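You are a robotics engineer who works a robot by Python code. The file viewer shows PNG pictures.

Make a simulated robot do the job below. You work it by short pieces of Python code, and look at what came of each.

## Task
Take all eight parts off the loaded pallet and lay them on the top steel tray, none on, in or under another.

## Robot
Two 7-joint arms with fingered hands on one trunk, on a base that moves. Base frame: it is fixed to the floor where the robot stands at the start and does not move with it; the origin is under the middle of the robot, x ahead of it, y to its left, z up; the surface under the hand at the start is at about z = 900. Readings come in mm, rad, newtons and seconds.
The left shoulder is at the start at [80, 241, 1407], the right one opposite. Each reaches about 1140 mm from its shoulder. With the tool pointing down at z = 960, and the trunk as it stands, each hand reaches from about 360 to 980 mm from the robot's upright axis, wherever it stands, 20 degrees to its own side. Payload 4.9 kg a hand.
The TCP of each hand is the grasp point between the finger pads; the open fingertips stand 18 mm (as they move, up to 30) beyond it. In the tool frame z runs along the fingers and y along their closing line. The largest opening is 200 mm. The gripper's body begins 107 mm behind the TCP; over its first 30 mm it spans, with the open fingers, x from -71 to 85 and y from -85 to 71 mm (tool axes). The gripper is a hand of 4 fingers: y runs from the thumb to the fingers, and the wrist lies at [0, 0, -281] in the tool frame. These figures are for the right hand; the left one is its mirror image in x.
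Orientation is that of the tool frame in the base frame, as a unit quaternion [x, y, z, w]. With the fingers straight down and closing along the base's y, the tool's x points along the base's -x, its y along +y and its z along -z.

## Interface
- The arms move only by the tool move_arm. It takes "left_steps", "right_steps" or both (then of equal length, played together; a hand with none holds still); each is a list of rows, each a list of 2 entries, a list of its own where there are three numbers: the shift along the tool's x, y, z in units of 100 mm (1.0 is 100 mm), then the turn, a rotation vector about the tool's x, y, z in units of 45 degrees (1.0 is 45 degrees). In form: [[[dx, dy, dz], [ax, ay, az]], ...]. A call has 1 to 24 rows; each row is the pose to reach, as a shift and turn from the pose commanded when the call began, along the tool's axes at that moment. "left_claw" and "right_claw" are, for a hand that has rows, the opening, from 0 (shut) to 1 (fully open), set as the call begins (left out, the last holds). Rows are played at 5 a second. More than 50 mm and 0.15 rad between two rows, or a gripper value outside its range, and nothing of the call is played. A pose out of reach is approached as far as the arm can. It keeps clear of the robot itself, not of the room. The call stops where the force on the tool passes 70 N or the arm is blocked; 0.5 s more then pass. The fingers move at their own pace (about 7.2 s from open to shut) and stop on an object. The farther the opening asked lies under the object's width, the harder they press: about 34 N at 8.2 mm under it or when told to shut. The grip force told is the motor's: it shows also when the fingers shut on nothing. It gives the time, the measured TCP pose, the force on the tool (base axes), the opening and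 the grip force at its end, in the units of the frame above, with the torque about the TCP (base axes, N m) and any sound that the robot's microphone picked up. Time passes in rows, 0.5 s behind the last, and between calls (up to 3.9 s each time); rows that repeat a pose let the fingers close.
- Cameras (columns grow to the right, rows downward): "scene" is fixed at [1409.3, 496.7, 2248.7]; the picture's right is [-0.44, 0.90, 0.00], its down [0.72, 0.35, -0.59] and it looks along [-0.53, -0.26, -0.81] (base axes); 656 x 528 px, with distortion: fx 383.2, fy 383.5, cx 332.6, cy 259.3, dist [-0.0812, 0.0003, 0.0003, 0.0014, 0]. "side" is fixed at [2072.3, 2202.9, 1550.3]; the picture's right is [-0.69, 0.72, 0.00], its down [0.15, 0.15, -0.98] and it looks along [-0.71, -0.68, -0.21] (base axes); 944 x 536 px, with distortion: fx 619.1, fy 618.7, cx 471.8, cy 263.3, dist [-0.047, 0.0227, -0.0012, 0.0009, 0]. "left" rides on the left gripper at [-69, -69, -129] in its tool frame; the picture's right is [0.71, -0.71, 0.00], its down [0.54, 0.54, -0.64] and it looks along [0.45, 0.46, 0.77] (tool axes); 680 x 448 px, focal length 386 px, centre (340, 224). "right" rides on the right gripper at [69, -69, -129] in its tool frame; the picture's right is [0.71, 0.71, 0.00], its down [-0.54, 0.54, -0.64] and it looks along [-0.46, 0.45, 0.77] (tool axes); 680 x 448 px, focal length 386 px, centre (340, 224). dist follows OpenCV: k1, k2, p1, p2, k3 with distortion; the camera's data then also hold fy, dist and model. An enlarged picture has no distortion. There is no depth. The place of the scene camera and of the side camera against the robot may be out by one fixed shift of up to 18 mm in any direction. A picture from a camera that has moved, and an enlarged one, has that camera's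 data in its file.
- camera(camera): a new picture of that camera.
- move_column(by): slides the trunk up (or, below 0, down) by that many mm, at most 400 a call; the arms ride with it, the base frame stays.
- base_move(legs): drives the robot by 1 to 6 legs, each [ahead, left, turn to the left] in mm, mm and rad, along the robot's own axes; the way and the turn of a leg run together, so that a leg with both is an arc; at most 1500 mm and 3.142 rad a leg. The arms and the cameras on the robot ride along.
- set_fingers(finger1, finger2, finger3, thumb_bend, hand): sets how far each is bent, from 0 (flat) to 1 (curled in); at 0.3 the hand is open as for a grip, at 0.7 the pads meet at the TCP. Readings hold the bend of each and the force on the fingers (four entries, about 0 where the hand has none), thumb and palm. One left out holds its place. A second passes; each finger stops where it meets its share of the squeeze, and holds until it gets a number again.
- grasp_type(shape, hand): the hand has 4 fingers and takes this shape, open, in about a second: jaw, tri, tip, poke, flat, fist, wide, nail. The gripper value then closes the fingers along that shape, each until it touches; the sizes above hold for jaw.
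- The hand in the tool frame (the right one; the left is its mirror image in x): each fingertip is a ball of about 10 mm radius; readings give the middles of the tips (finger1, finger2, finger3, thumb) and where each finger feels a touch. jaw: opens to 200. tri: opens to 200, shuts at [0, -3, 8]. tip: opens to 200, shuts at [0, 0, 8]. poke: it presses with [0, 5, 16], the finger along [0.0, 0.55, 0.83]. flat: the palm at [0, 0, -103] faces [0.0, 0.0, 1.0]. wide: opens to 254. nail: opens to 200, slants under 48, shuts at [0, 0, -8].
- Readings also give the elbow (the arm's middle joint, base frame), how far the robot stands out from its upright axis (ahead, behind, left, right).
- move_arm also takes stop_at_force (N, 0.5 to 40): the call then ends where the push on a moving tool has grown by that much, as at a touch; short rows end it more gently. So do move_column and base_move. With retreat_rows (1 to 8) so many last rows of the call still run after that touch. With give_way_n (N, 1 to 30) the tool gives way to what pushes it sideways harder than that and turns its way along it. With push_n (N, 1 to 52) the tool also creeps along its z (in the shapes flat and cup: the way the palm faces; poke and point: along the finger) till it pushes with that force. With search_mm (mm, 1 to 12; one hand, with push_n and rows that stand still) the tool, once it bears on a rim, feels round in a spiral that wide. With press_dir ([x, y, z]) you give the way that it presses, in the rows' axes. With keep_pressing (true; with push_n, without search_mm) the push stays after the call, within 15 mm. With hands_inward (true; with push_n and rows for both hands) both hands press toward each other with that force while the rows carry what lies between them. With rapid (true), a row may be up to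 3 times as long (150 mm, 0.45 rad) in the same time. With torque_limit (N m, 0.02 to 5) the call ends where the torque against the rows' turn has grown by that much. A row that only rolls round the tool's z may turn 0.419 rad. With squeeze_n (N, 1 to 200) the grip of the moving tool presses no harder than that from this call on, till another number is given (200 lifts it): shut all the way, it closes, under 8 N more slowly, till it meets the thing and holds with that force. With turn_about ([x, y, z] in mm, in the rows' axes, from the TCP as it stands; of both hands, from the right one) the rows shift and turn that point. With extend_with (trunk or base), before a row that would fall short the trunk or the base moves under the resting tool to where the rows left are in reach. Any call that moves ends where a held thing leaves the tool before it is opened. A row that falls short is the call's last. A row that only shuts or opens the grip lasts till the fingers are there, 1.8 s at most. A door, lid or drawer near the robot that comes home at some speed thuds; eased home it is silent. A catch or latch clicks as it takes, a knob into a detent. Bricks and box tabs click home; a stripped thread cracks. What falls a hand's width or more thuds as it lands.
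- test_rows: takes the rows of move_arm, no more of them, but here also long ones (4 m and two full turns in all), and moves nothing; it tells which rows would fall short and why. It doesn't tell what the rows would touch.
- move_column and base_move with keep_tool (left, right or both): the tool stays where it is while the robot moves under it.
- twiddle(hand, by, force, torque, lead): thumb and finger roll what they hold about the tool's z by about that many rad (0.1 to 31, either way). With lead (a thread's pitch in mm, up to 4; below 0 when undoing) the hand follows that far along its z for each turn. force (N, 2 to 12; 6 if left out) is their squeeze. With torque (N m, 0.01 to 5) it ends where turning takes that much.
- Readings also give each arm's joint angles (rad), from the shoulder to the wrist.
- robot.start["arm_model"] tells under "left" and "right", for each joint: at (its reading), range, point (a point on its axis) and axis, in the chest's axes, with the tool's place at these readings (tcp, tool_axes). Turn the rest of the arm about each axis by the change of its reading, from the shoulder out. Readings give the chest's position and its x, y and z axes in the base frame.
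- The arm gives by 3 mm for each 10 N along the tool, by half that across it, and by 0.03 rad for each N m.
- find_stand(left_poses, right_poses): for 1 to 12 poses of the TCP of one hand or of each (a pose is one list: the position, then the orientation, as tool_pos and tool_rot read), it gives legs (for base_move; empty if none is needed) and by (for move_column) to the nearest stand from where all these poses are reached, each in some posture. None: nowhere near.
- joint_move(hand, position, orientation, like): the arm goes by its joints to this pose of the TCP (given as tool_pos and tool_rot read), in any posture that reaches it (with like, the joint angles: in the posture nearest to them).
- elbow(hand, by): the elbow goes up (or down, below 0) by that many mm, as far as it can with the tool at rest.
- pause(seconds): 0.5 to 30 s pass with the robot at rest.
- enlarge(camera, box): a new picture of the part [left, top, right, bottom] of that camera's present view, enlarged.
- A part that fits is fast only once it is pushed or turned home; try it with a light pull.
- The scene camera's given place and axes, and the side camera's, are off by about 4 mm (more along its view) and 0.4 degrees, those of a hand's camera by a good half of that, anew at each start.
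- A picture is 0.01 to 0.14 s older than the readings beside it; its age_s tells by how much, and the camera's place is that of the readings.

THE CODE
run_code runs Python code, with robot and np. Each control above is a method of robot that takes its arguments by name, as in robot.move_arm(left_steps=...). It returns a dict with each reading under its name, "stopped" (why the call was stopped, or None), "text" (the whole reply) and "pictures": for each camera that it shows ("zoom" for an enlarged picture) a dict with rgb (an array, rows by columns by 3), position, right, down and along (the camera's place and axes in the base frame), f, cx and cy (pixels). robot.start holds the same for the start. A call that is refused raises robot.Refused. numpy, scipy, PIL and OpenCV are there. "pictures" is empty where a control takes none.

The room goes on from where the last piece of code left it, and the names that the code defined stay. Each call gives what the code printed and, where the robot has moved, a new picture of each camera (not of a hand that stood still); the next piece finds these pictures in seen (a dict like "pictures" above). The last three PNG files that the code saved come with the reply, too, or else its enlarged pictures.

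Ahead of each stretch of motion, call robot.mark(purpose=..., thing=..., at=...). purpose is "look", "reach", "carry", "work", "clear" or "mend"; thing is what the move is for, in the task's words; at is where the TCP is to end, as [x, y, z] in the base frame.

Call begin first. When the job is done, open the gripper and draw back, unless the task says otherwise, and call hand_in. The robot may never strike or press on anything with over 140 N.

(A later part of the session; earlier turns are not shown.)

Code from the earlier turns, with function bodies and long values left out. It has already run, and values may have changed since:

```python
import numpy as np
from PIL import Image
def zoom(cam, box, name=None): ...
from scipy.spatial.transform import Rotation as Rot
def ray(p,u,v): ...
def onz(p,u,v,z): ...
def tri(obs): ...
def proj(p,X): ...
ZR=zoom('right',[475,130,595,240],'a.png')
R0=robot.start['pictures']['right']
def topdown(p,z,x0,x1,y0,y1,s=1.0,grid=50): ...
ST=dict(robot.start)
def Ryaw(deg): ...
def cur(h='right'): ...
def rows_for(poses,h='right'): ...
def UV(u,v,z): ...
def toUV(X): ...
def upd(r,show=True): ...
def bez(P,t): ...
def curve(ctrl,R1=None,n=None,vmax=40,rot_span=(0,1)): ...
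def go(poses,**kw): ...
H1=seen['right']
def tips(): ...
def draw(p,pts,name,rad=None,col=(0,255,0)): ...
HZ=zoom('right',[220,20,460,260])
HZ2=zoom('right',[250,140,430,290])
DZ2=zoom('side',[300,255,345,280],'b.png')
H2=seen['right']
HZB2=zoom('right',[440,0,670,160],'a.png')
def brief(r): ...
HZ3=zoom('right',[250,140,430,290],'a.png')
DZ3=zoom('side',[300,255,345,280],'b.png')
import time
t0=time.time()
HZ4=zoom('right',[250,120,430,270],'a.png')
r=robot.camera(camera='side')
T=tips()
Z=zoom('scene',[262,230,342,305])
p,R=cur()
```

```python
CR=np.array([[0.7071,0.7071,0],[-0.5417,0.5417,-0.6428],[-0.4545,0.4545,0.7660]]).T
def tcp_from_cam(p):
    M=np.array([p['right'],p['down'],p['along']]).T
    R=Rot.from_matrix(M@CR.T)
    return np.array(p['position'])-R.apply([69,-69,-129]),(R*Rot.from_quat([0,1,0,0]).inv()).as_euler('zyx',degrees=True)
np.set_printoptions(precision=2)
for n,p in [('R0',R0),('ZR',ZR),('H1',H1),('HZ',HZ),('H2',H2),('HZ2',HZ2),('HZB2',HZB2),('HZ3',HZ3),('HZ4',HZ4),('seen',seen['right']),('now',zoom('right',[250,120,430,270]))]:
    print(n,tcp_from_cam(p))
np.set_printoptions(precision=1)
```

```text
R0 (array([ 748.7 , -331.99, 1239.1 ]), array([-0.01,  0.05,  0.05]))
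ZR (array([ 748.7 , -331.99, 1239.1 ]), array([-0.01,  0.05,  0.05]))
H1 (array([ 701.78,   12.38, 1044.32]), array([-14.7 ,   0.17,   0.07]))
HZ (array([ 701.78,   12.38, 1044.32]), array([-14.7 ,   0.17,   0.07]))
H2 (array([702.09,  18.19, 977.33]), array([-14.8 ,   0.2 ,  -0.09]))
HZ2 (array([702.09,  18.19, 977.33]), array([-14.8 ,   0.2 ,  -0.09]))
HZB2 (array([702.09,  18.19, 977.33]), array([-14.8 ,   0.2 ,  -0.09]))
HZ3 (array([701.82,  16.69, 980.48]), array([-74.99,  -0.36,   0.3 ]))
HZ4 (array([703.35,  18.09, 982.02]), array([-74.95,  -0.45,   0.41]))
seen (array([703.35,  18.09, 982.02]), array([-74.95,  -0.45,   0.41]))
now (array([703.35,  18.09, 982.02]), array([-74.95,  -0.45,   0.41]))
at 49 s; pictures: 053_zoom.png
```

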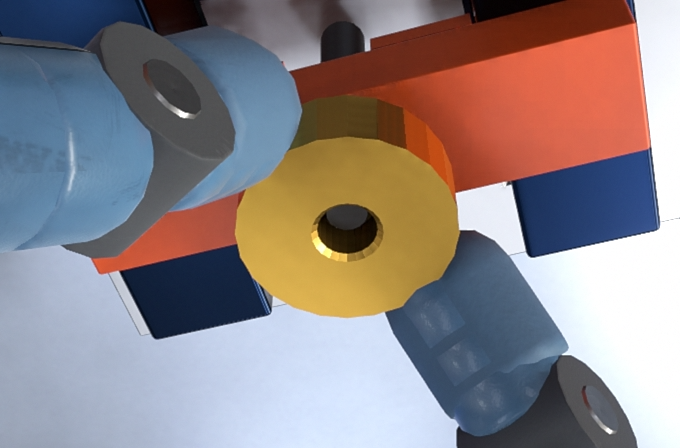

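```python
def roll_rows(ang,rise,lead_still=0,tail=0,maxstep=0.40,dxy=(0,0)):
    for n in range(2,24):
        st=np.ones(n); st[0]=st[-1]=0.45
        if n>4: st[1]=st[-2]=0.85
        e=np.cumsum(st)/st.sum()
        if abs(ang)*np.diff(np.r_[0,e]).max()<=maxstep: break
    rows=[[[0,0,0],[0,0,0]]]*lead_still+[[[float(dxy[0]*k/100),float(dxy[1]*k/100),float(-rise*k/100)],[0,0,float(ang*k/(np.pi/4))]] for k in e]
    return rows+[rows[-1]]*tail
ang=-np.radians(180)
rows=roll_rows(ang,1.25*abs(ang)/2/np.pi)
print(robot.test_rows(right_steps=rows)['text'])
robot.mark(purpose="work",thing="far knurled nut: unscrew it from its stud",at=[702.6,17.1,982])
r=upd(robot.move_arm(right_steps=rows,torque_limit=0.6))
brief(r)
HZ5=zoom('right',[250,120,430,270],'a.png')
DZ5=zoom('side',[300,255,345,280],'b.png')
```

```text
every row is in reach
right fingertips at the last pose, as now bent (base frame): [[737.0, -110.0, 983.0], [681.0, 11.0, 974.0], [669.0, 142.0, 984.0], [724.0, 22.0, 975.0]]
t 51.0 stop None | pos [702.8  16.9 981. ] uv [ 48.2  -0.3 981. ] ypr [105.3  -0.3   0.5] | F [0.8, 2.6, -0.1] T [0.06, -0.01, -0.02] | w 26.4 g 8.0 ff [0.0, 6.9, 0.0, 0.0, 7.9, 0.0]
time: 51.0
right_tool_pos: [702.8, 16.9, 981.0]
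right_tool_rot: [0.795, -0.607, -0.001, -0.005]
right_ft_force: [0.8, 2.6, -0.1]
right_wrist_torque: [0.06, -0.01, -0.02]
right_width: 26.4
right_grasp_force: 8.0
right_bend: [0.26, 0.65, 0.26, 0.65]
right_finger forces: [0.0, 6.9, 0.0, 0.0, 7.9, 0.0]
right_fingertips: [[115.9, -1.0, 6.2], [-0.8, 21.8, 8.5], [-116.9, -0.6, 6.2], [0.8, -22.8, 7.7]]
right_touch: [-, [-0.9, 15.0, 8.7], -, [-0.7, -15.6, 7.5]]
right_joint angles: [0.351, 1.271, -1.545, 1.522, 1.264, -1.571, -2.243]
right joints allow a turn about the tool's z of: [5.585, -0.698]
at 51 s; pictures: scene, right, side, a.png, b.png
```

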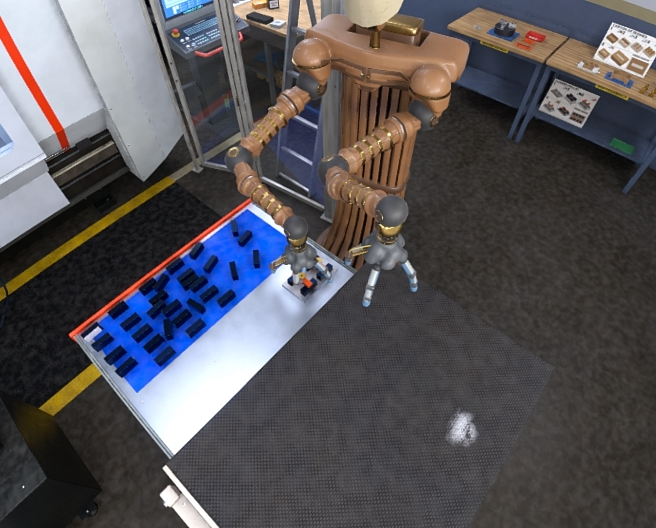

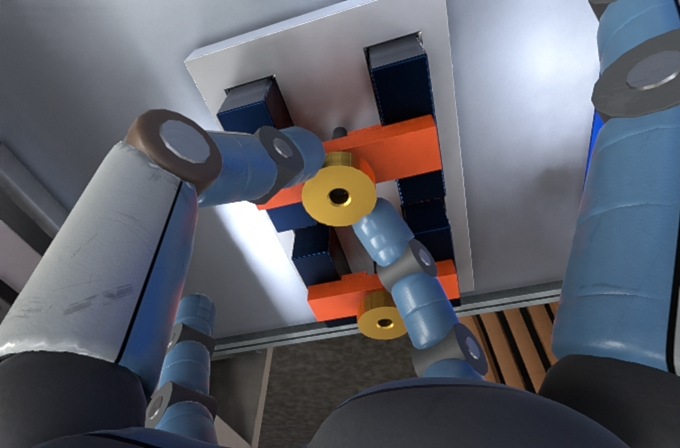

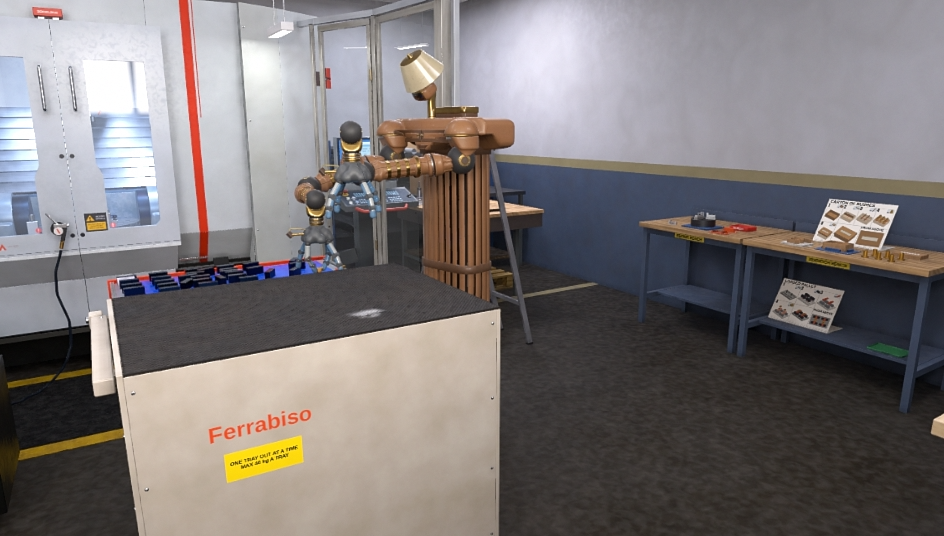

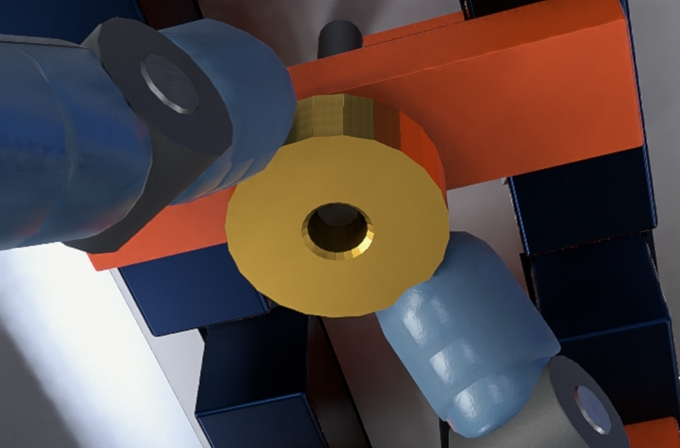

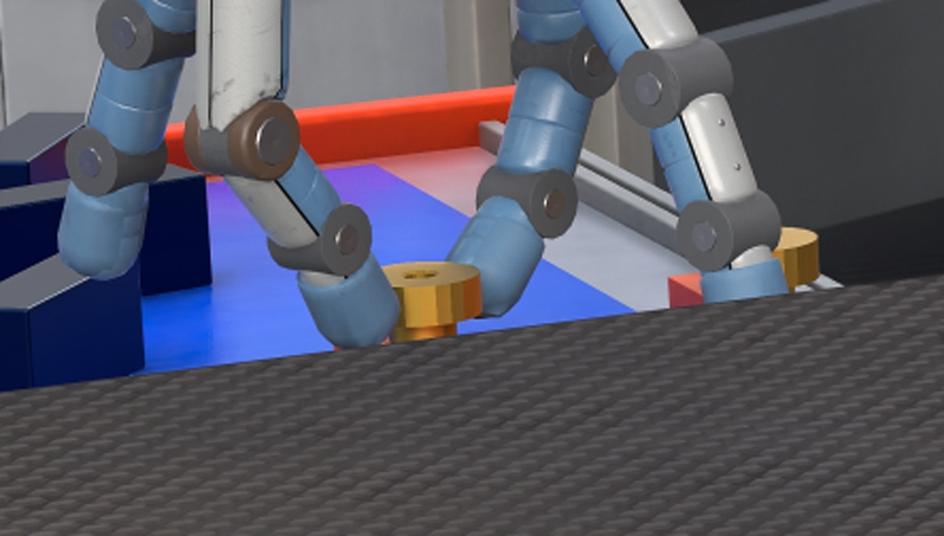

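```python
def sf(**kw):
    r=upd(robot.set_fingers(hand='right',**kw)); print('   tips',r['right_fingertips'],'touch',r.get('right_touch')); return r
r=sf(finger1=0.12,finger3=0.12,finger2=0.615,thumb_bend=0.615)
ft=np.array(r['right_fingertips'])
ok=132<abs(ft[0,0])<140 and 132<abs(ft[2,0])<140 and r['right_width']>34
print(ok)
turns=1.5
if ok:
    A=np.radians(288)
    r=upd(robot.move_arm(right_steps=roll_rows(A,0)));print(r['right_fingertips'],r['right_joint angles'])
    r=sf(finger2=0.7,thumb_bend=0.7)
    HZ6=zoom('right',[250,120,430,270],'a.png')
```

```text
t 52.3 stop None | pos [703.7  15.4 980.4] uv [ 49.5  -1.6 980.4] ypr [104.9  -0.2   0.4] | F [-0.9, -0.2, 0.2] T [0.02, -0.01, 0.03] | w 110.9 g 0.1 ff [0.0, 0.1, 0.1, 0.0, 0.2, 0.0]
   tips [[120.8, 0.0, 4.0], [-0.4, 29.9, 8.3], [-125.3, 0.9, -0.1], [0.3, -32.0, 8.0]] touch None
False
at 52 s; pictures: scene, right, side
```

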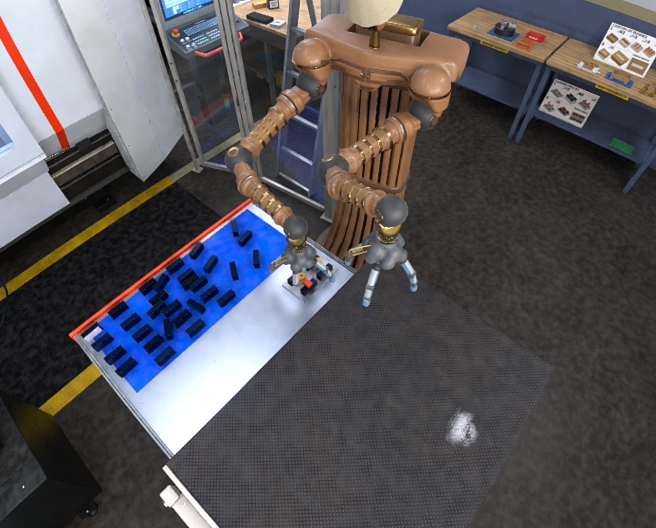

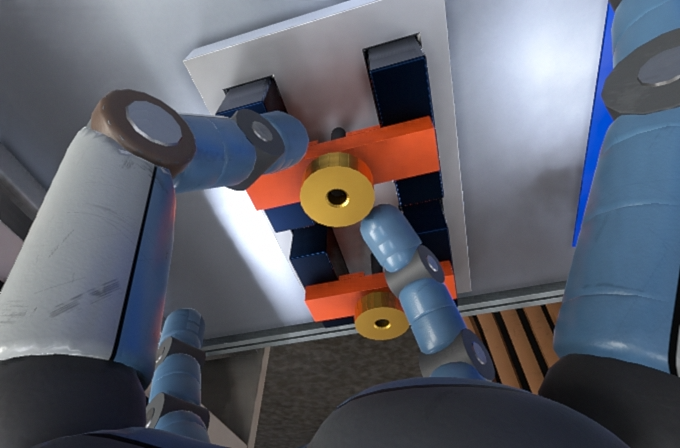

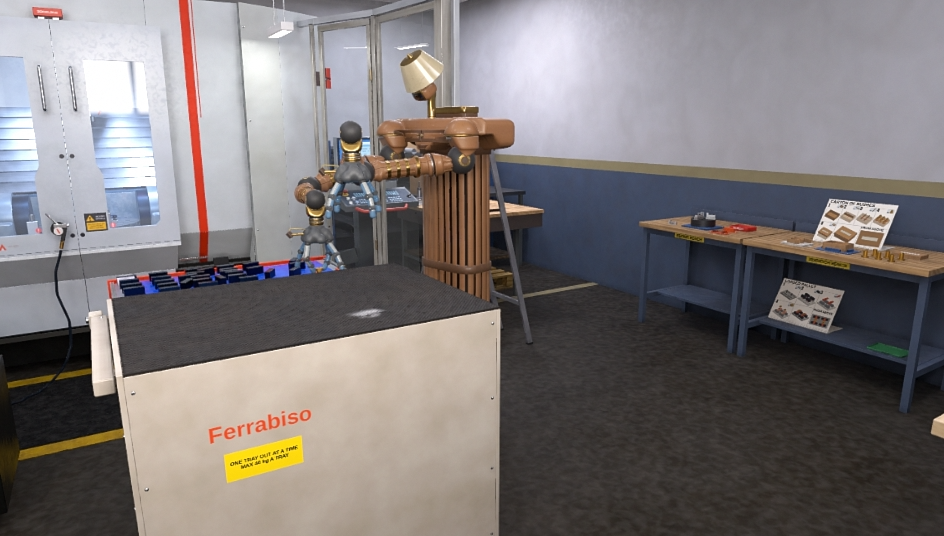

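```python
print(ST['right_bend'],ST['right_shape'],tcp_from_cam(seen['right']))
p,R=cur()
T=p+R.apply([[136,0,-6],[0,31,8],[-136,0,-6],[0,-31,8]])
Z=zoom('side',[275,230,360,280]);Z=dict(Z);Z['cx']-=8;Z['cy']-=7;draw(Z,list(T),'a.png',[10]*4)
Z=zoom('scene',[262,230,342,305]);Z=dict(Z);Z['cx']-=5;Z['cy']-=13;draw(Z,list(T),'b.png',[10]*4)
draw(seen['right'],list(T),'c.png',[10]*4)
```

```text
[0.22, 0.63, 0.19, 0.61] fingers (array([704.3,  15.5, 982. ]), array([104.9,  -0.3,   0.5]))
at 52 s; pictures: a.png, b.png, c.png
```

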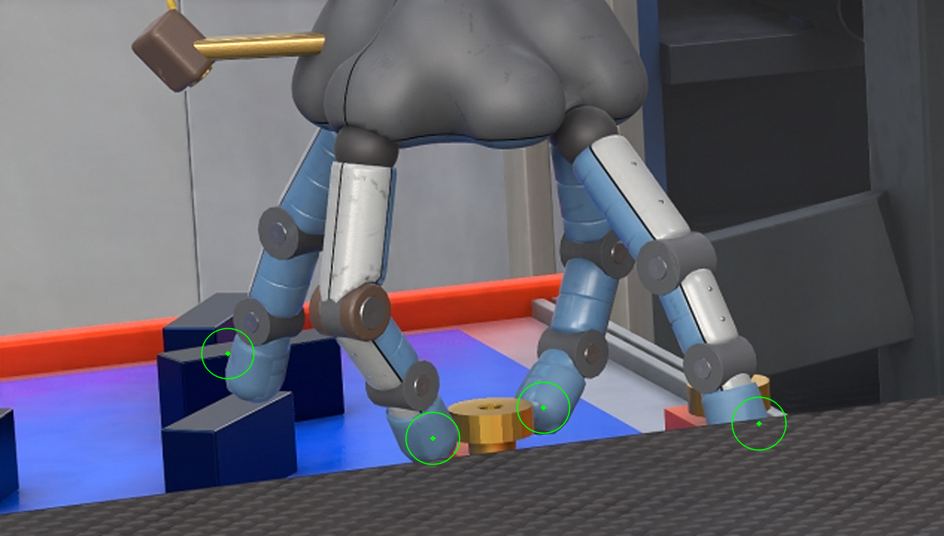

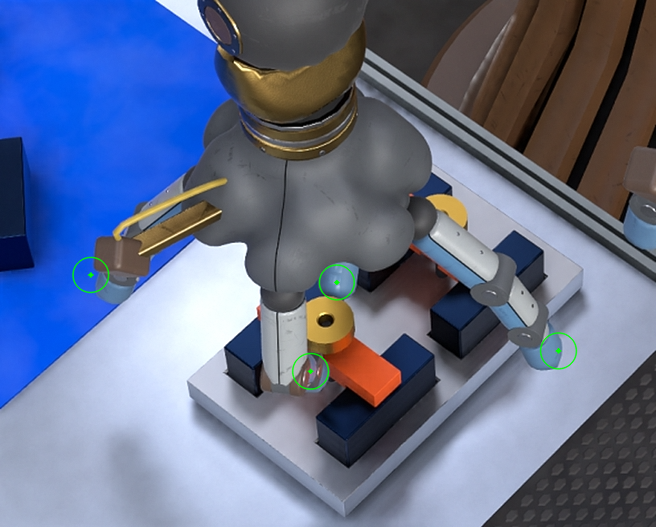

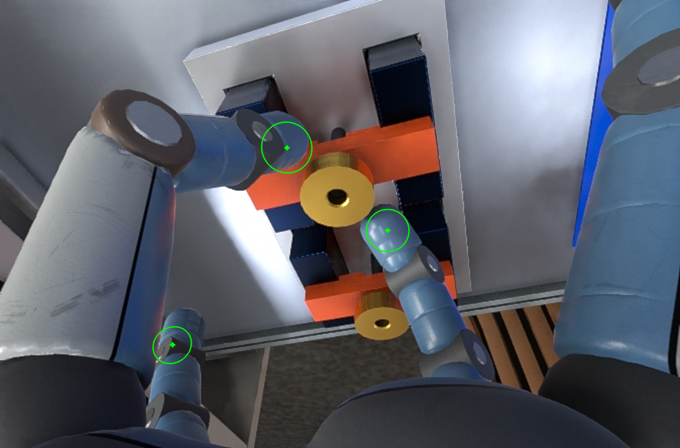

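```python
r=upd(robot.pause(seconds=0.8));brief(r)
```

```text
t 53.1 stop None | pos [703.7  15.5 980.4] uv [ 49.5  -1.5 980.4] ypr [104.9  -0.2   0.4] | F [-0.1, -0.6, 0.9] T [0.0, 0.02, 0.01] | w 114.7 g 0.0 ff [0.0, 0.0, 0.0, 0.0, 0.1, 0.0]
time: 53.1
right_tool_pos: [703.7, 15.5, 980.4]
right_tool_rot: [0.793, -0.61, -0.001, -0.004]
right_ft_force: [-0.1, -0.6, 0.9]
right_mean force: [-0.11, -0.02, 0.21]
right_wrist_torque: [0.0, 0.02, 0.01]
right_width: 114.7
right_grasp_force: 0.0
right_bend: [0.2, 0.61, 0.13, 0.61]
right_finger forces: [0.0, 0.0, 0.0, 0.0, 0.1, 0.0]
right_fingertips: [[124.0, 0.0, 1.0], [0.7, 32.2, 7.9], [-136.1, -0.6, -7.2], [0.3, -32.0, 8.0]]
right_joint angles: [0.351, 1.271, -1.543, 1.522, 1.264, -1.573, -2.236]
at 53 s; pictures: scene, right, side
```

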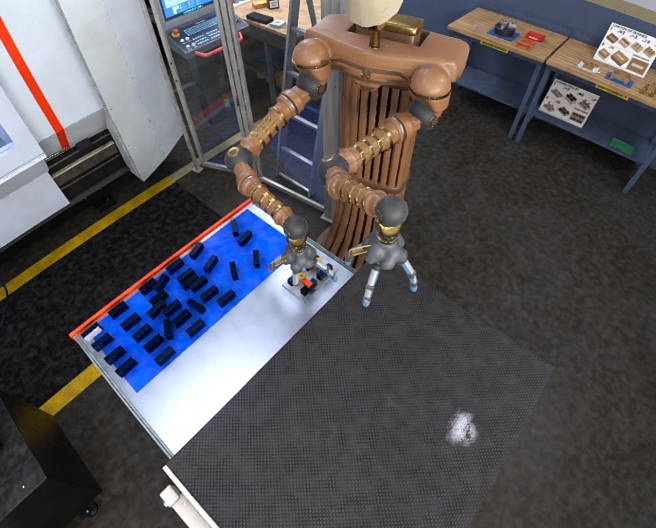

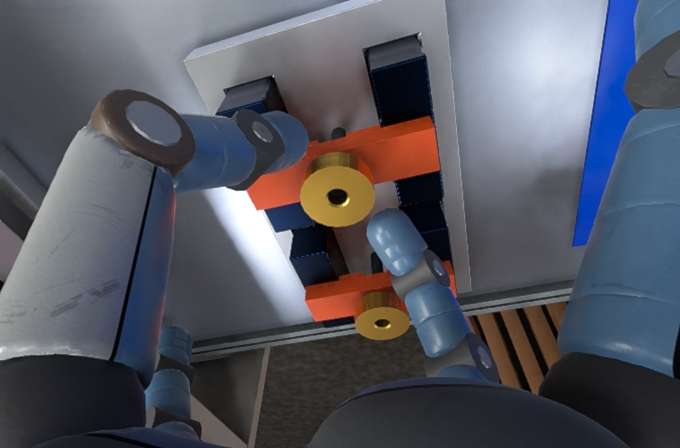

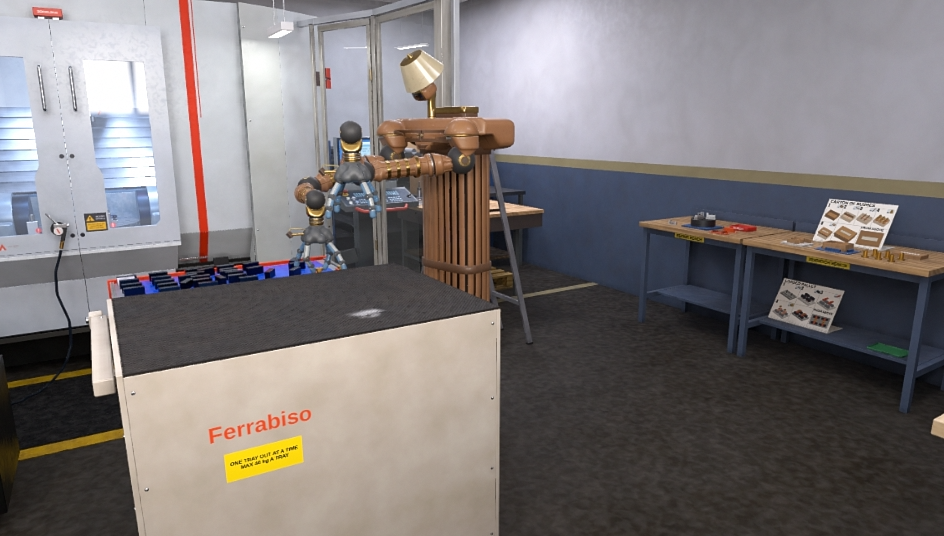

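```python
A=np.radians(288)
p,R=cur();d=R.inv().apply([-0.7,0.9,0])
rows=roll_rows(A,0.5,dxy=d[:2],maxstep=0.34)
n=len(rows)
for i,rw in enumerate(rows): rw[0][2]-=0.04*np.sin(np.pi*(i+1)/n)
r=upd(robot.move_arm(right_steps=rows));print(r['right_fingertips'],r['right_joint angles'])
Image.fromarray(r['pictures']['right']['rgb']).save('b.png') if 'right' in r['pictures'] else print('no pic')
r=sf(finger2=0.7,thumb_bend=0.7)
HZ6=zoom('right',[250,120,430,270],'a.png')
```

```text
t 57.0 stop None | pos [702.   17.7 981.4] uv [ 47.3   0.2 981.4] ypr [176.9  -0.1   0.2] | F [-0.3, 0.0, 0.2] T [-0.02, 0.0, -0.02] | w 125.7 g 0.0 ff [0.0, 0.0, 0.0, 0.1, 0.0, 0.0]
[[136.1, 0.5, -8.2], [0.7, 32.2, 7.9], [-135.6, 0.3, -8.0], [0.3, -32.0, 8.0]] [0.199, 0.86, -0.974, 1.525, 0.747, -1.969, 2.541]
no pic
t 58.3 stop None | pos [701.1  18.7 981.8] uv [ 46.1   1.  981.8] ypr [177.3  -0.1   0.2] | F [0.6, 2.3, 1.2] T [-0.01, -0.02, -0.01] | w 124.3 g 1.7 ff [0.1, 0.3, 0.0, 0.1, 2.6, 0.0]
   tips [[136.1, 0.5, -8.2], [0.3, 25.7, 8.2], [-135.6, 0.3, -8.0], [-0.1, -22.6, 10.2]] touch [None, None, None, [2.0, -15.5, 8.5]]
at 58 s; pictures: scene, right, side, a.png
```

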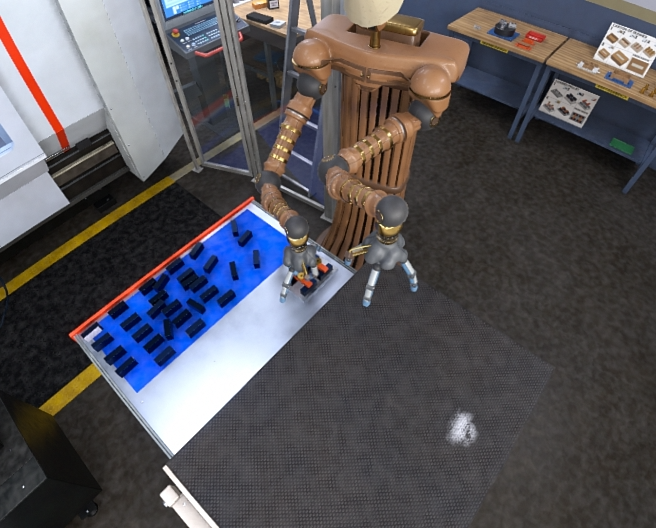

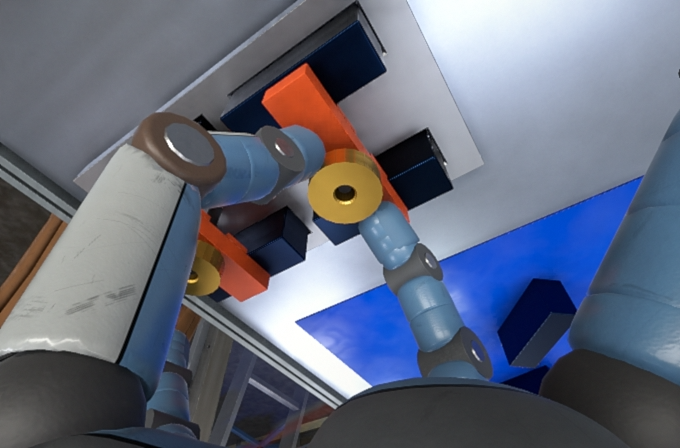

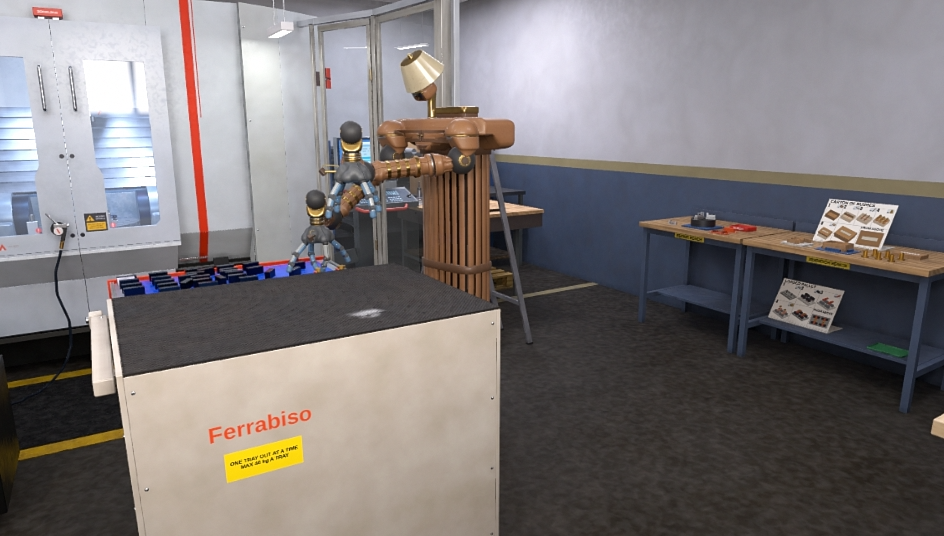

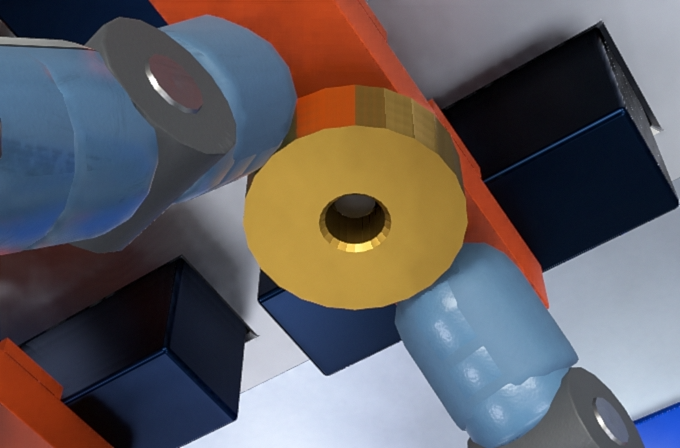

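```python
p,R=cur();d=R.inv().apply([0.7,-0.6,0])
r=upd(robot.move_arm(right_steps=roll_rows(-A,1.0,lead_still=2,dxy=d[:2]),torque_limit=0.6));turns+=0.8
brief(r)
HZ7=zoom('right',[250,120,430,270],'a.png')
DZ7=zoom('side',[300,255,345,280],'b.png')
```

```text
t 62.2 stop None | pos [706.7  16.9 983.4] uv [ 52.    0.6 983.4] ypr [105.   -0.8   0.4] | F [5.3, 1.3, 2.4] T [0.06, -0.04, -0.03] | w 124.4 g 4.4 ff [0.0, 1.7, 0.0, 0.0, 7.3, 0.0]
time: 62.2
right_tool_pos: [706.7, 16.9, 983.4]
right_tool_rot: [0.794, -0.609, 0.003, -0.007]
right_ft_force: [5.3, 1.3, 2.4]
right_wrist_torque: [0.06, -0.04, -0.03]
right_width: 124.4
right_grasp_force: 4.4
right_bend: [0.12, 0.63, 0.12, 0.7]
right_finger forces: [0.0, 1.7, 0.0, 0.0, 7.3, 0.0]
right_fingertips: [[136.1, 0.5, -8.2], [0.3, 25.9, 10.3], [-135.6, 0.3, -8.0], [0.0, -21.4, 11.6]]
right_touch: [-, [-0.2, 17.9, 10.3], -, [-1.5, -12.5, 11.3]]
right_joint angles: [0.351, 1.354, -1.634, 1.525, 1.344, -1.485, -2.215]
right joints allow a turn about the tool's z of: [5.585, -0.698]
at 62 s; pictures: scene, right, side, a.png, b.png
```

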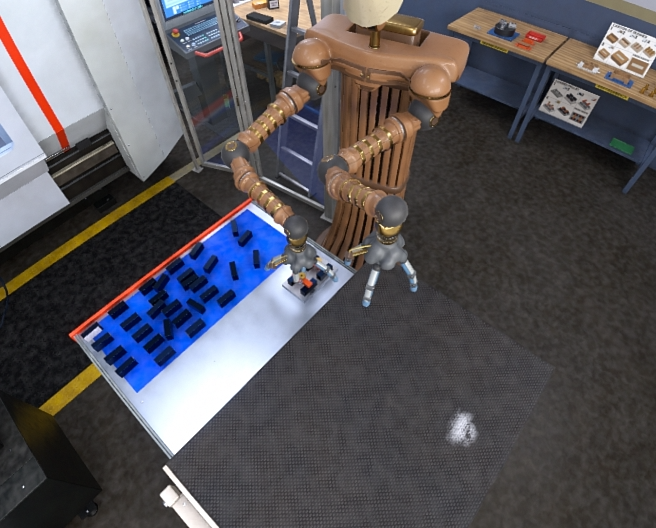

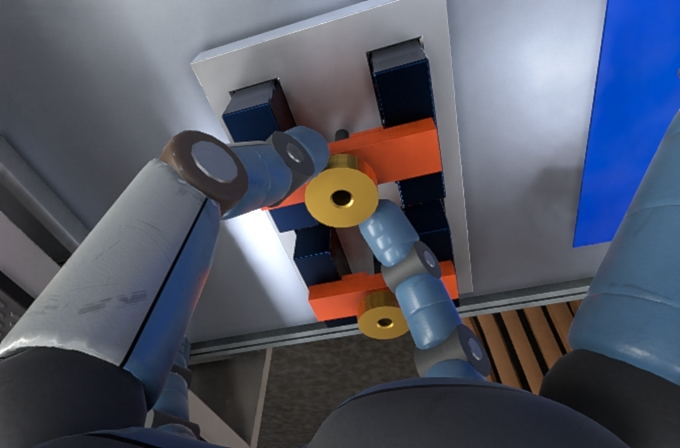

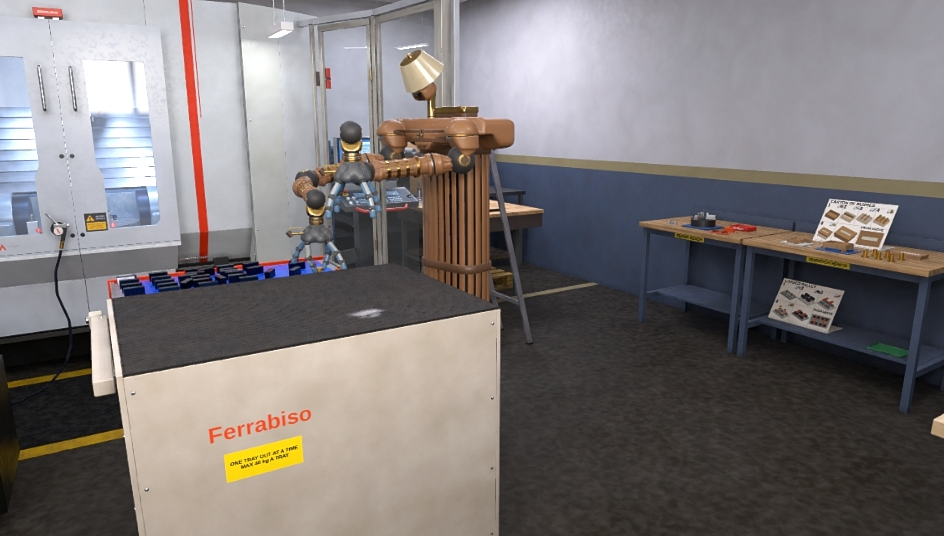

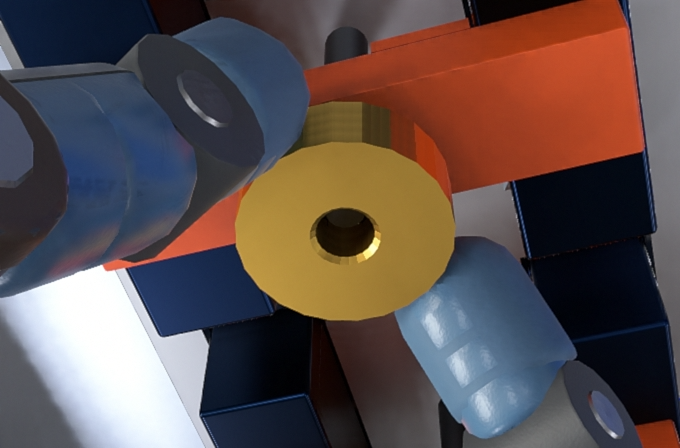

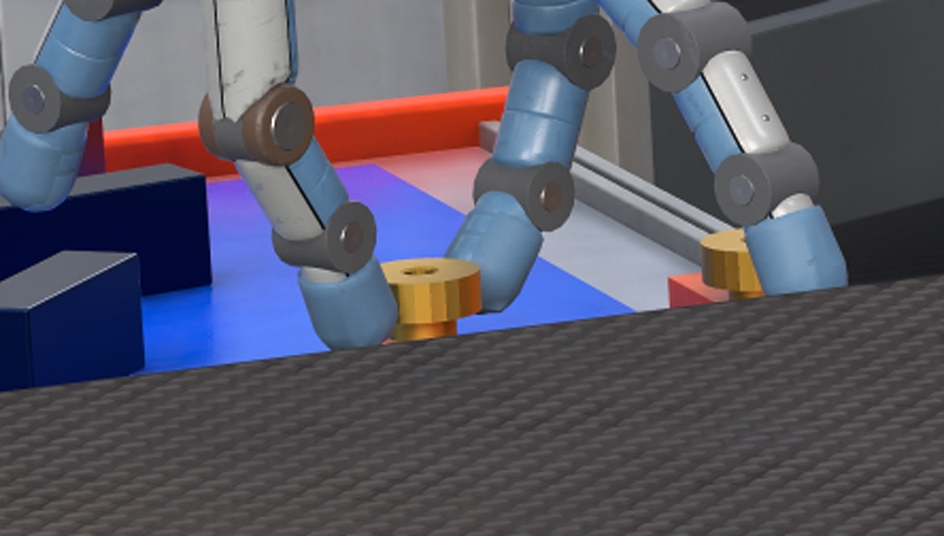

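```python
def nut_top(Z,c0,c1,y0=170,y1=330):
    a=Z['rgb'][y0:y1,c0:c1].astype(float).mean(1)
    s=(a[:,0]+a[:,1])/2-a[:,2]
    i=np.argmax(s>35)
    return y0+i-1+(35-s[i-1])/(s[i]-s[i-1])
PXMM=DZ7['f']/2643.
print(PXMM,[nut_top(Z,412,428) for Z in (DZ2,DZ3,DZ5,DZ7)])
topA0=nut_top(DZ2,412,428)
def cycle(A,pull,prev_pull,dxy=(0,0),c=(412,428),top0=None,fb=0.67,tb=0.66):
    global turns
    sf(finger2=0.615,thumb_bend=0.615)
    p,R=cur();d=R.inv().apply([dxy[0],dxy[1],0])
    upd(robot.move_arm(right_steps=roll_rows(A,-prev_pull,dxy=d[:2])))
    sf(finger2=fb,thumb_bend=tb)
    rows=roll_rows(-A,1.25*A/2/np.pi,lead_still=1)
    rows[-2][0][2]-=pull/200;rows[-1][0][2]-=pull/100
    r=upd(robot.move_arm(right_steps=rows,torque_limit=0.6));turns+=A/2/np.pi
    Z=zoom('side',[300,255,345,280],'b.png')
    h=(top0-nut_top(Z,*c))/PXMM
    print('== turns %.2f rise %.2f expected %.2f'%(turns,h,turns*1.25),r.get('right_touch'),[l for l in r['text'].split('\n') if 'sound' in l or 'heard' in l])
    return h
h=cycle(A,1.5,0,dxy=(-0.6,0.2),top0=topA0)
HZ8=zoom('right',[250,120,430,270],'a.png')
```

```text
3.56046159667045 [np.float64(268.63995067817507), np.float64(264.78057065217394), np.float64(262.40968485780166), np.float64(259.447908121411)]
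t 63.5 stop None | pos [703.8  17.2 983.4] uv [ 49.1   0.2 983.4] ypr [105.1  -0.4   0.5] | F [0.1, 0.7, -1.0] T [0.02, -0.03, -0.01] | w 126.7 g 0.2 ff [0.1, 0.0, 0.1, 0.0, 0.0, 0.0]
   tips [[136.1, 0.5, -8.2], [-0.4, 31.2, 10.0], [-135.6, 0.3, -8.0], [-0.2, -31.9, 12.9]] touch None
t 66.9 stop None | pos [701.5  16.9 982.8] uv [ 47.   -0.7 982.8] ypr [176.9  -0.2   0.3] | F [-0.4, 0.1, -0.3] T [-0.01, 0.03, 0.05] | w 126.5 g 0.0 ff [0.0, 0.0, 0.0, 0.0, 0.0, 0.0]
t 68.2 stop None | pos [702.9  16.3 983.3] uv [ 48.5  -0.9 983.3] ypr [177.1  -0.2   0.5] | F [0.0, 2.2, 0.8] T [0.04, -0.03, -0.01] | w 124.6 g 0.6 ff [0.1, 0.0, 0.0, 0.0, 2.2, 0.1]
   tips [[136.1, 0.5, -8.2], [0.5, 26.4, 7.4], [-135.6, 0.3, -8.0], [0.3, -24.8, 8.8]] touch [None, None, None, [0.9, -16.4, 9.4]]
t 71.8 stop None | pos [705.   16.5 985.5] uv [ 50.5  -0.2 985.5] ypr [105.1  -0.5   0.2] | F [5.9, -1.2, -0.3] T [-0.03, -0.05, -0.04] | w 124.1 g 4.1 ff [0.1, 1.0, 0.1, 0.0, 6.5, 0.0]
== turns 3.10 rise 3.63 expected 3.87 [None, [1.3, 17.2, 10.5], None, [-0.8, -14.3, 9.7]] []
at 72 s; pictures: scene, side, b.png, a.png
```

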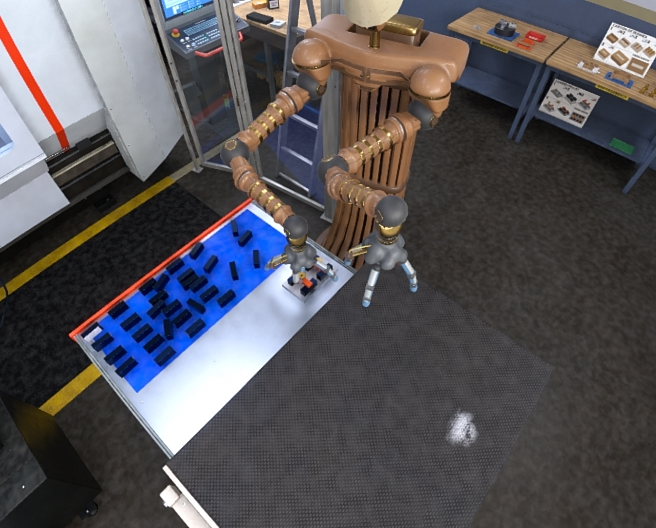

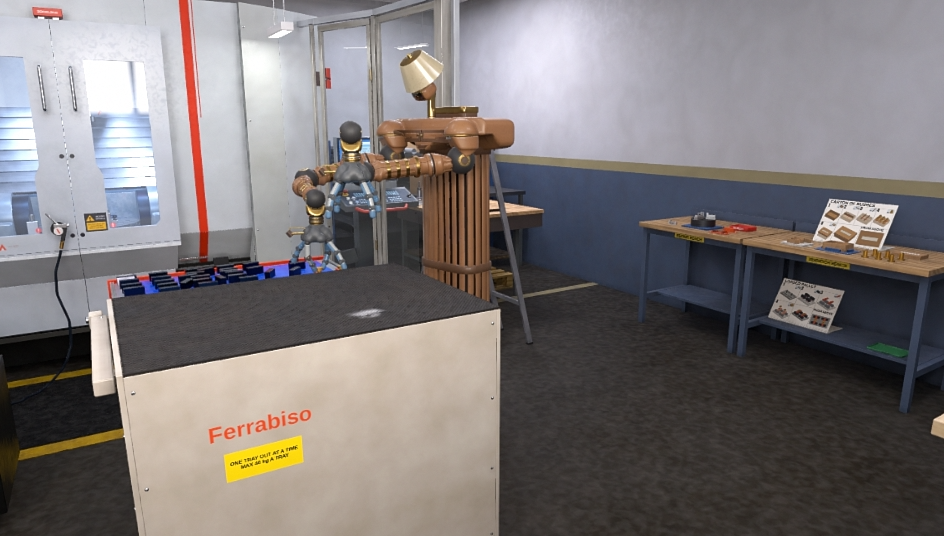

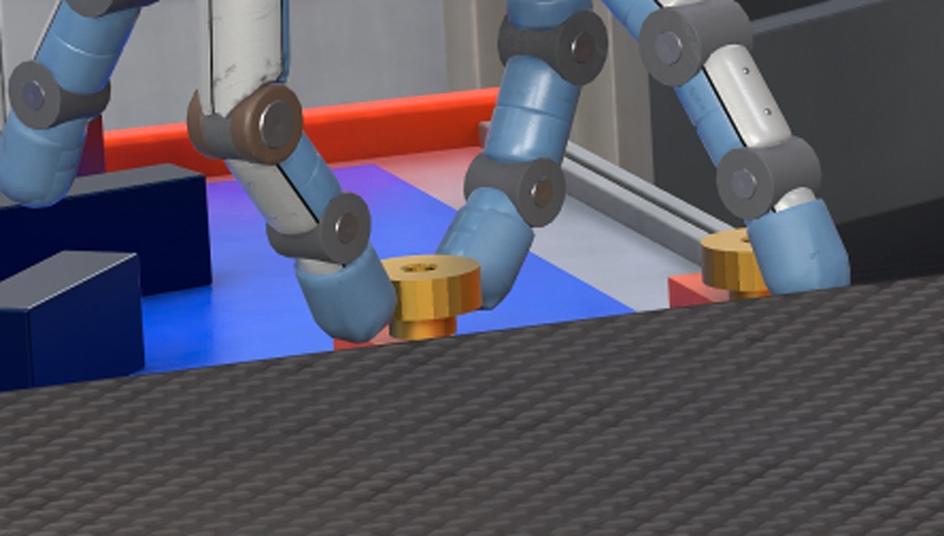

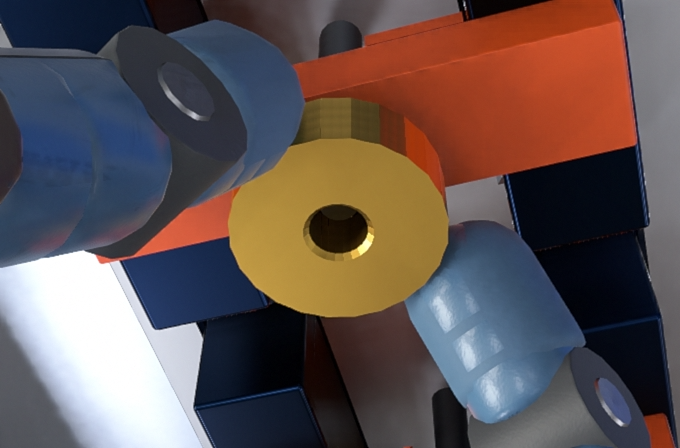

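```python
def cycle(A,pull,prev_pull,dxy=(0,0),c=(412,428),top0=None,fb=0.66,tb=0.652,quiet=True):
    global turns
    upd(robot.set_fingers(hand='right',finger2=0.615,thumb_bend=0.615),not quiet)
    p,R=cur();d=R.inv().apply([dxy[0],dxy[1],0])
    r=upd(robot.move_arm(right_steps=roll_rows(A,-prev_pull,dxy=d[:2]),squeeze_n=14),not quiet)
    assert not r['stopped'], r['text']
    sf(finger2=fb,thumb_bend=tb)
    rows=roll_rows(-A,1.25*A/2/np.pi,lead_still=1)
    rows[-2][0][2]-=pull/200;rows[-1][0][2]-=pull/100
    r=upd(robot.move_arm(right_steps=rows,torque_limit=0.6));turns+=A/2/np.pi
    assert not r['stopped'], r['text']
    Z=zoom('side',[300,255,345,280],'b.png')
    h=(top0-nut_top(Z,*c))/PXMM
    print('== turns %.2f rise %.2f expected %.2f'%(turns,h,turns*1.25),r.get('right_touch'),r['right_fingertips'][0],[l for l in r['text'].split('\n') if 'sound' in l or 'heard' in l])
    return h
for i in range(3):
    h2=cycle(A,1.5,1.5,top0=topA0);dh=h2-h;h=h2
    if abs(dh-1.0)>0.4: print('off pitch',dh);break
HZ8=zoom('right',[250,120,430,270],'a.png')
```

```text
t 77.8 stop None | pos [702.1  17.8 984.7] uv [ 47.3   0.3 984.7] ypr [177.1  -0.6   0.3] | F [0.2, 2.7, -0.2] T [-0.04, 0.02, 0.05] | w 124.3 g 3.9 ff [0.1, 2.7, 0.0, 0.0, 6.1, 0.0]
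   tips [[136.1, 0.5, -8.2], [0.2, 25.0, 10.0], [-135.6, 0.3, -8.0], [-0.3, -21.8, 9.5]] touch [None, [1.2, 16.4, 10.0], None, [2.3, -15.1, 9.3]]
t 81.4 stop None | pos [703.   16.7 986. ] uv [ 48.5  -0.5 986. ] ypr [105.4  -0.3   0.4] | F [3.8, 2.7, -0.9] T [0.06, -0.06, -0.04] | w 124.3 g 6.6 ff [0.1, 4.2, 0.0, 0.0, 8.5, 0.0]
== turns 3.90 rise 4.53 expected 4.87 [None, [3.4, 13.6, 9.2], None, [-0.3, -16.6, 9.5]] [136.1, 0.5, -8.2] []
t 87.1 stop None | pos [702.7  18.2 985.3] uv [ 47.8   0.9 985.3] ypr [177.3  -0.6   0.4] | F [-0.1, 2.2, -0.3] T [-0.07, 0.0, 0.01] | w 124.3 g 4.8 ff [0.0, 3.5, 0.0, 0.1, 6.6, 0.1]
   tips [[136.1, 0.5, -8.2], [0.1, 23.8, 10.0], [-135.6, 0.3, -8.0], [-0.4, -23.6, 8.3]] touch [None, [1.7, 17.0, 9.0], None, [0.5, -15.3, 7.3]]
t 90.7 stop None | pos [702.8  17.6 987. ] uv [ 48.1   0.3 987. ] ypr [105.5  -0.3   0.5] | F [4.6, 3.3, -0.9] T [0.04, -0.07, 0.0] | w 123.9 g 6.6 ff [0.0, 4.2, 0.0, 0.0, 8.9, 0.0]
== turns 4.70 rise 4.84 expected 5.87 [None, [0.7, 17.4, 9.9], None, [0.9, -14.9, 8.2]] [136.1, 0.5, -8.2] []
off pitch 0.3031974885722839
at 91 s; pictures: scene, side, b.png, a.png
```

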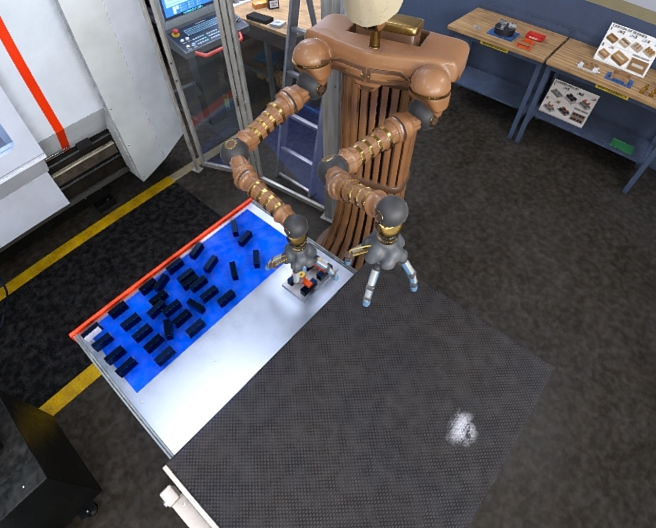

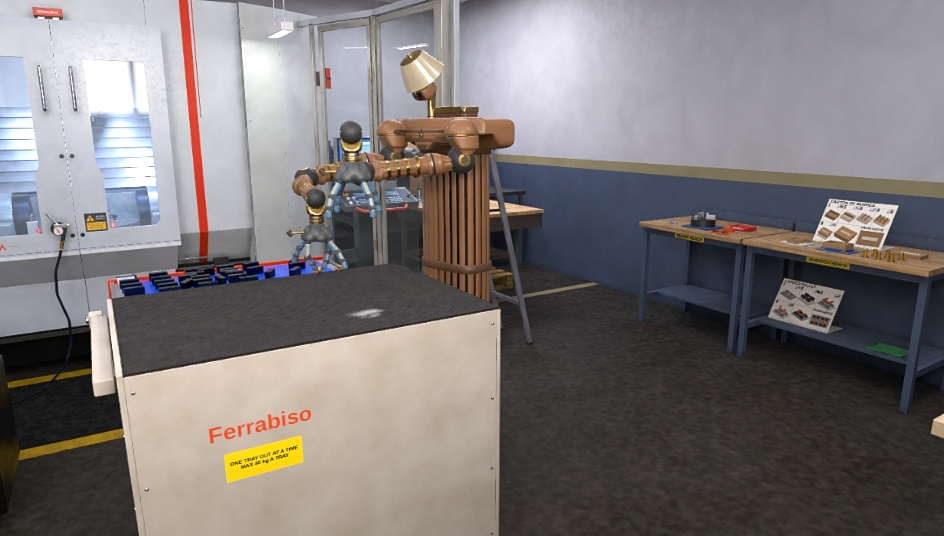

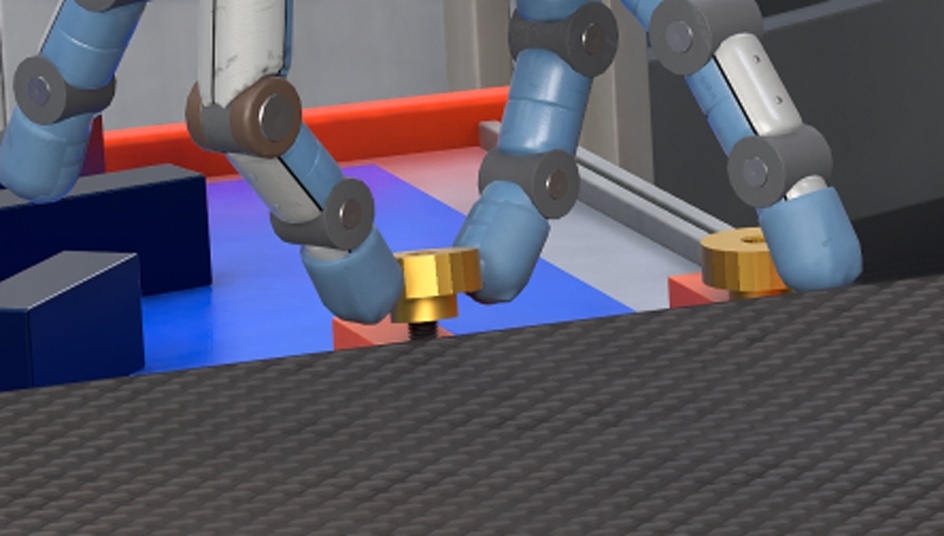

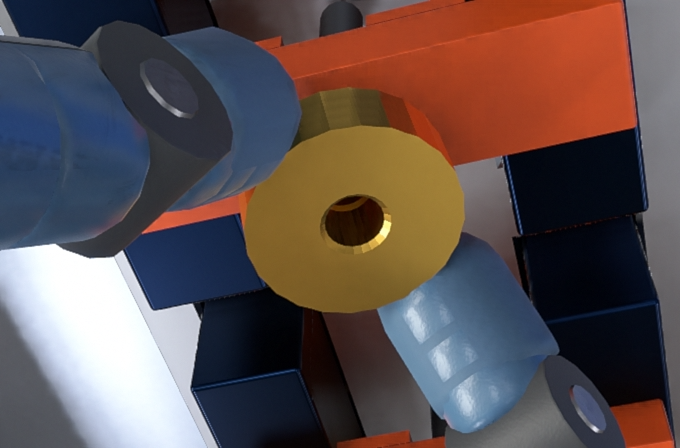

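```python
def meas(): return np.array(ST['right_tool_pos'],float), Rot.from_quat(ST['right_tool_rot'])
EST=[(meas()[0]+tcp_from_cam(HZ8)[0])/2-np.array([0.6,0.4,0]),meas()[1]]
def cur(h='right'): return EST[0].copy(),EST[1]
def go(poses,**kw):
    r=robot.move_arm(right_steps=rows_for(poses),**kw)
    for k,v in r.items():
        if k!='pictures': ST[k]=v
    pm,Rm=meas();pt,Rt=poses[-1];pt=np.array(pt,float)
    g=1.0 if (r['stopped'] or np.linalg.norm(pm-pt)>5) else 0.35
    EST[0]=pt+g*(pm-pt);EST[1]=Rt*Rot.from_rotvec(max(g,0.6)*(Rt.inv()*Rm).as_rotvec())
    upd(r);print('   meas',pm,'touch',r.get('right_touch'),'bend',r['right_bend'],[l for l in r['text'].split('\n') if 'sound' in l or 'heard' in l])
    return r
p,R=cur();print(p)
PA=UV(262,-106,923)
robot.mark(purpose="carry",thing="far knurled nut, to the top steel tray",at=list(PA))
r=go([(p+[0.6,0.4,3],R),(p+[0.8,0.6,8],R),(p+[0.8,0.6,13],R)],stop_at_force=6)
ff=r['right_finger forces']
if not r['stopped'] and min(ff[1],ff[4])>2:
    p,R=cur()
    e=PA+[0,0,14]
    r=go(curve([p+[0,0,45],e+[0,0,130],e],Ryaw(-14.6),rot_span=(0.02,0.98)))
HZ9=zoom('right',[250,120,430,270],'a.png')
zoom('scene',[225,250,325,345],'b.png')
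```

```text
[702.6  17.5 987.6]
t 91.7 stop None | pos [ 703.6   17.8 1000.4] uv [  48.8    0.7 1000.4] ypr [105.3  -0.3   0.5] | F [0.3, 0.2, -1.9] T [0.04, 0.01, -0.01] | w 123.5 g 5.8 ff [0.0, 6.2, 0.1, 0.0, 5.9, 0.1]
   meas [ 704.1   17.2 1000. ] touch [None, [2.4, 18.1, 9.8], None, [1.9, -14.4, 7.1]] bend [0.12, 0.63, 0.12, 0.64] []
t 96.8 stop None | pos [ 882.7 -139.5  937.1] uv [ 261.7 -106.3  937.1] ypr [-14.6  -0.1  -0. ] | F [-0.9, -0.3, -1.1] T [-0.02, 0.01, -0.02] | w 123.6 g 6.1 ff [0.0, 6.0, 0.0, 0.1, 5.9, 0.0]
   meas [ 882.1 -139.9  937.2] touch [None, [2.4, 18.0, 9.9], None, [2.2, -14.3, 6.8]] bend [0.12, 0.63, 0.12, 0.64] []
at 97 s; pictures: scene, right, side, a.png, b.png
```

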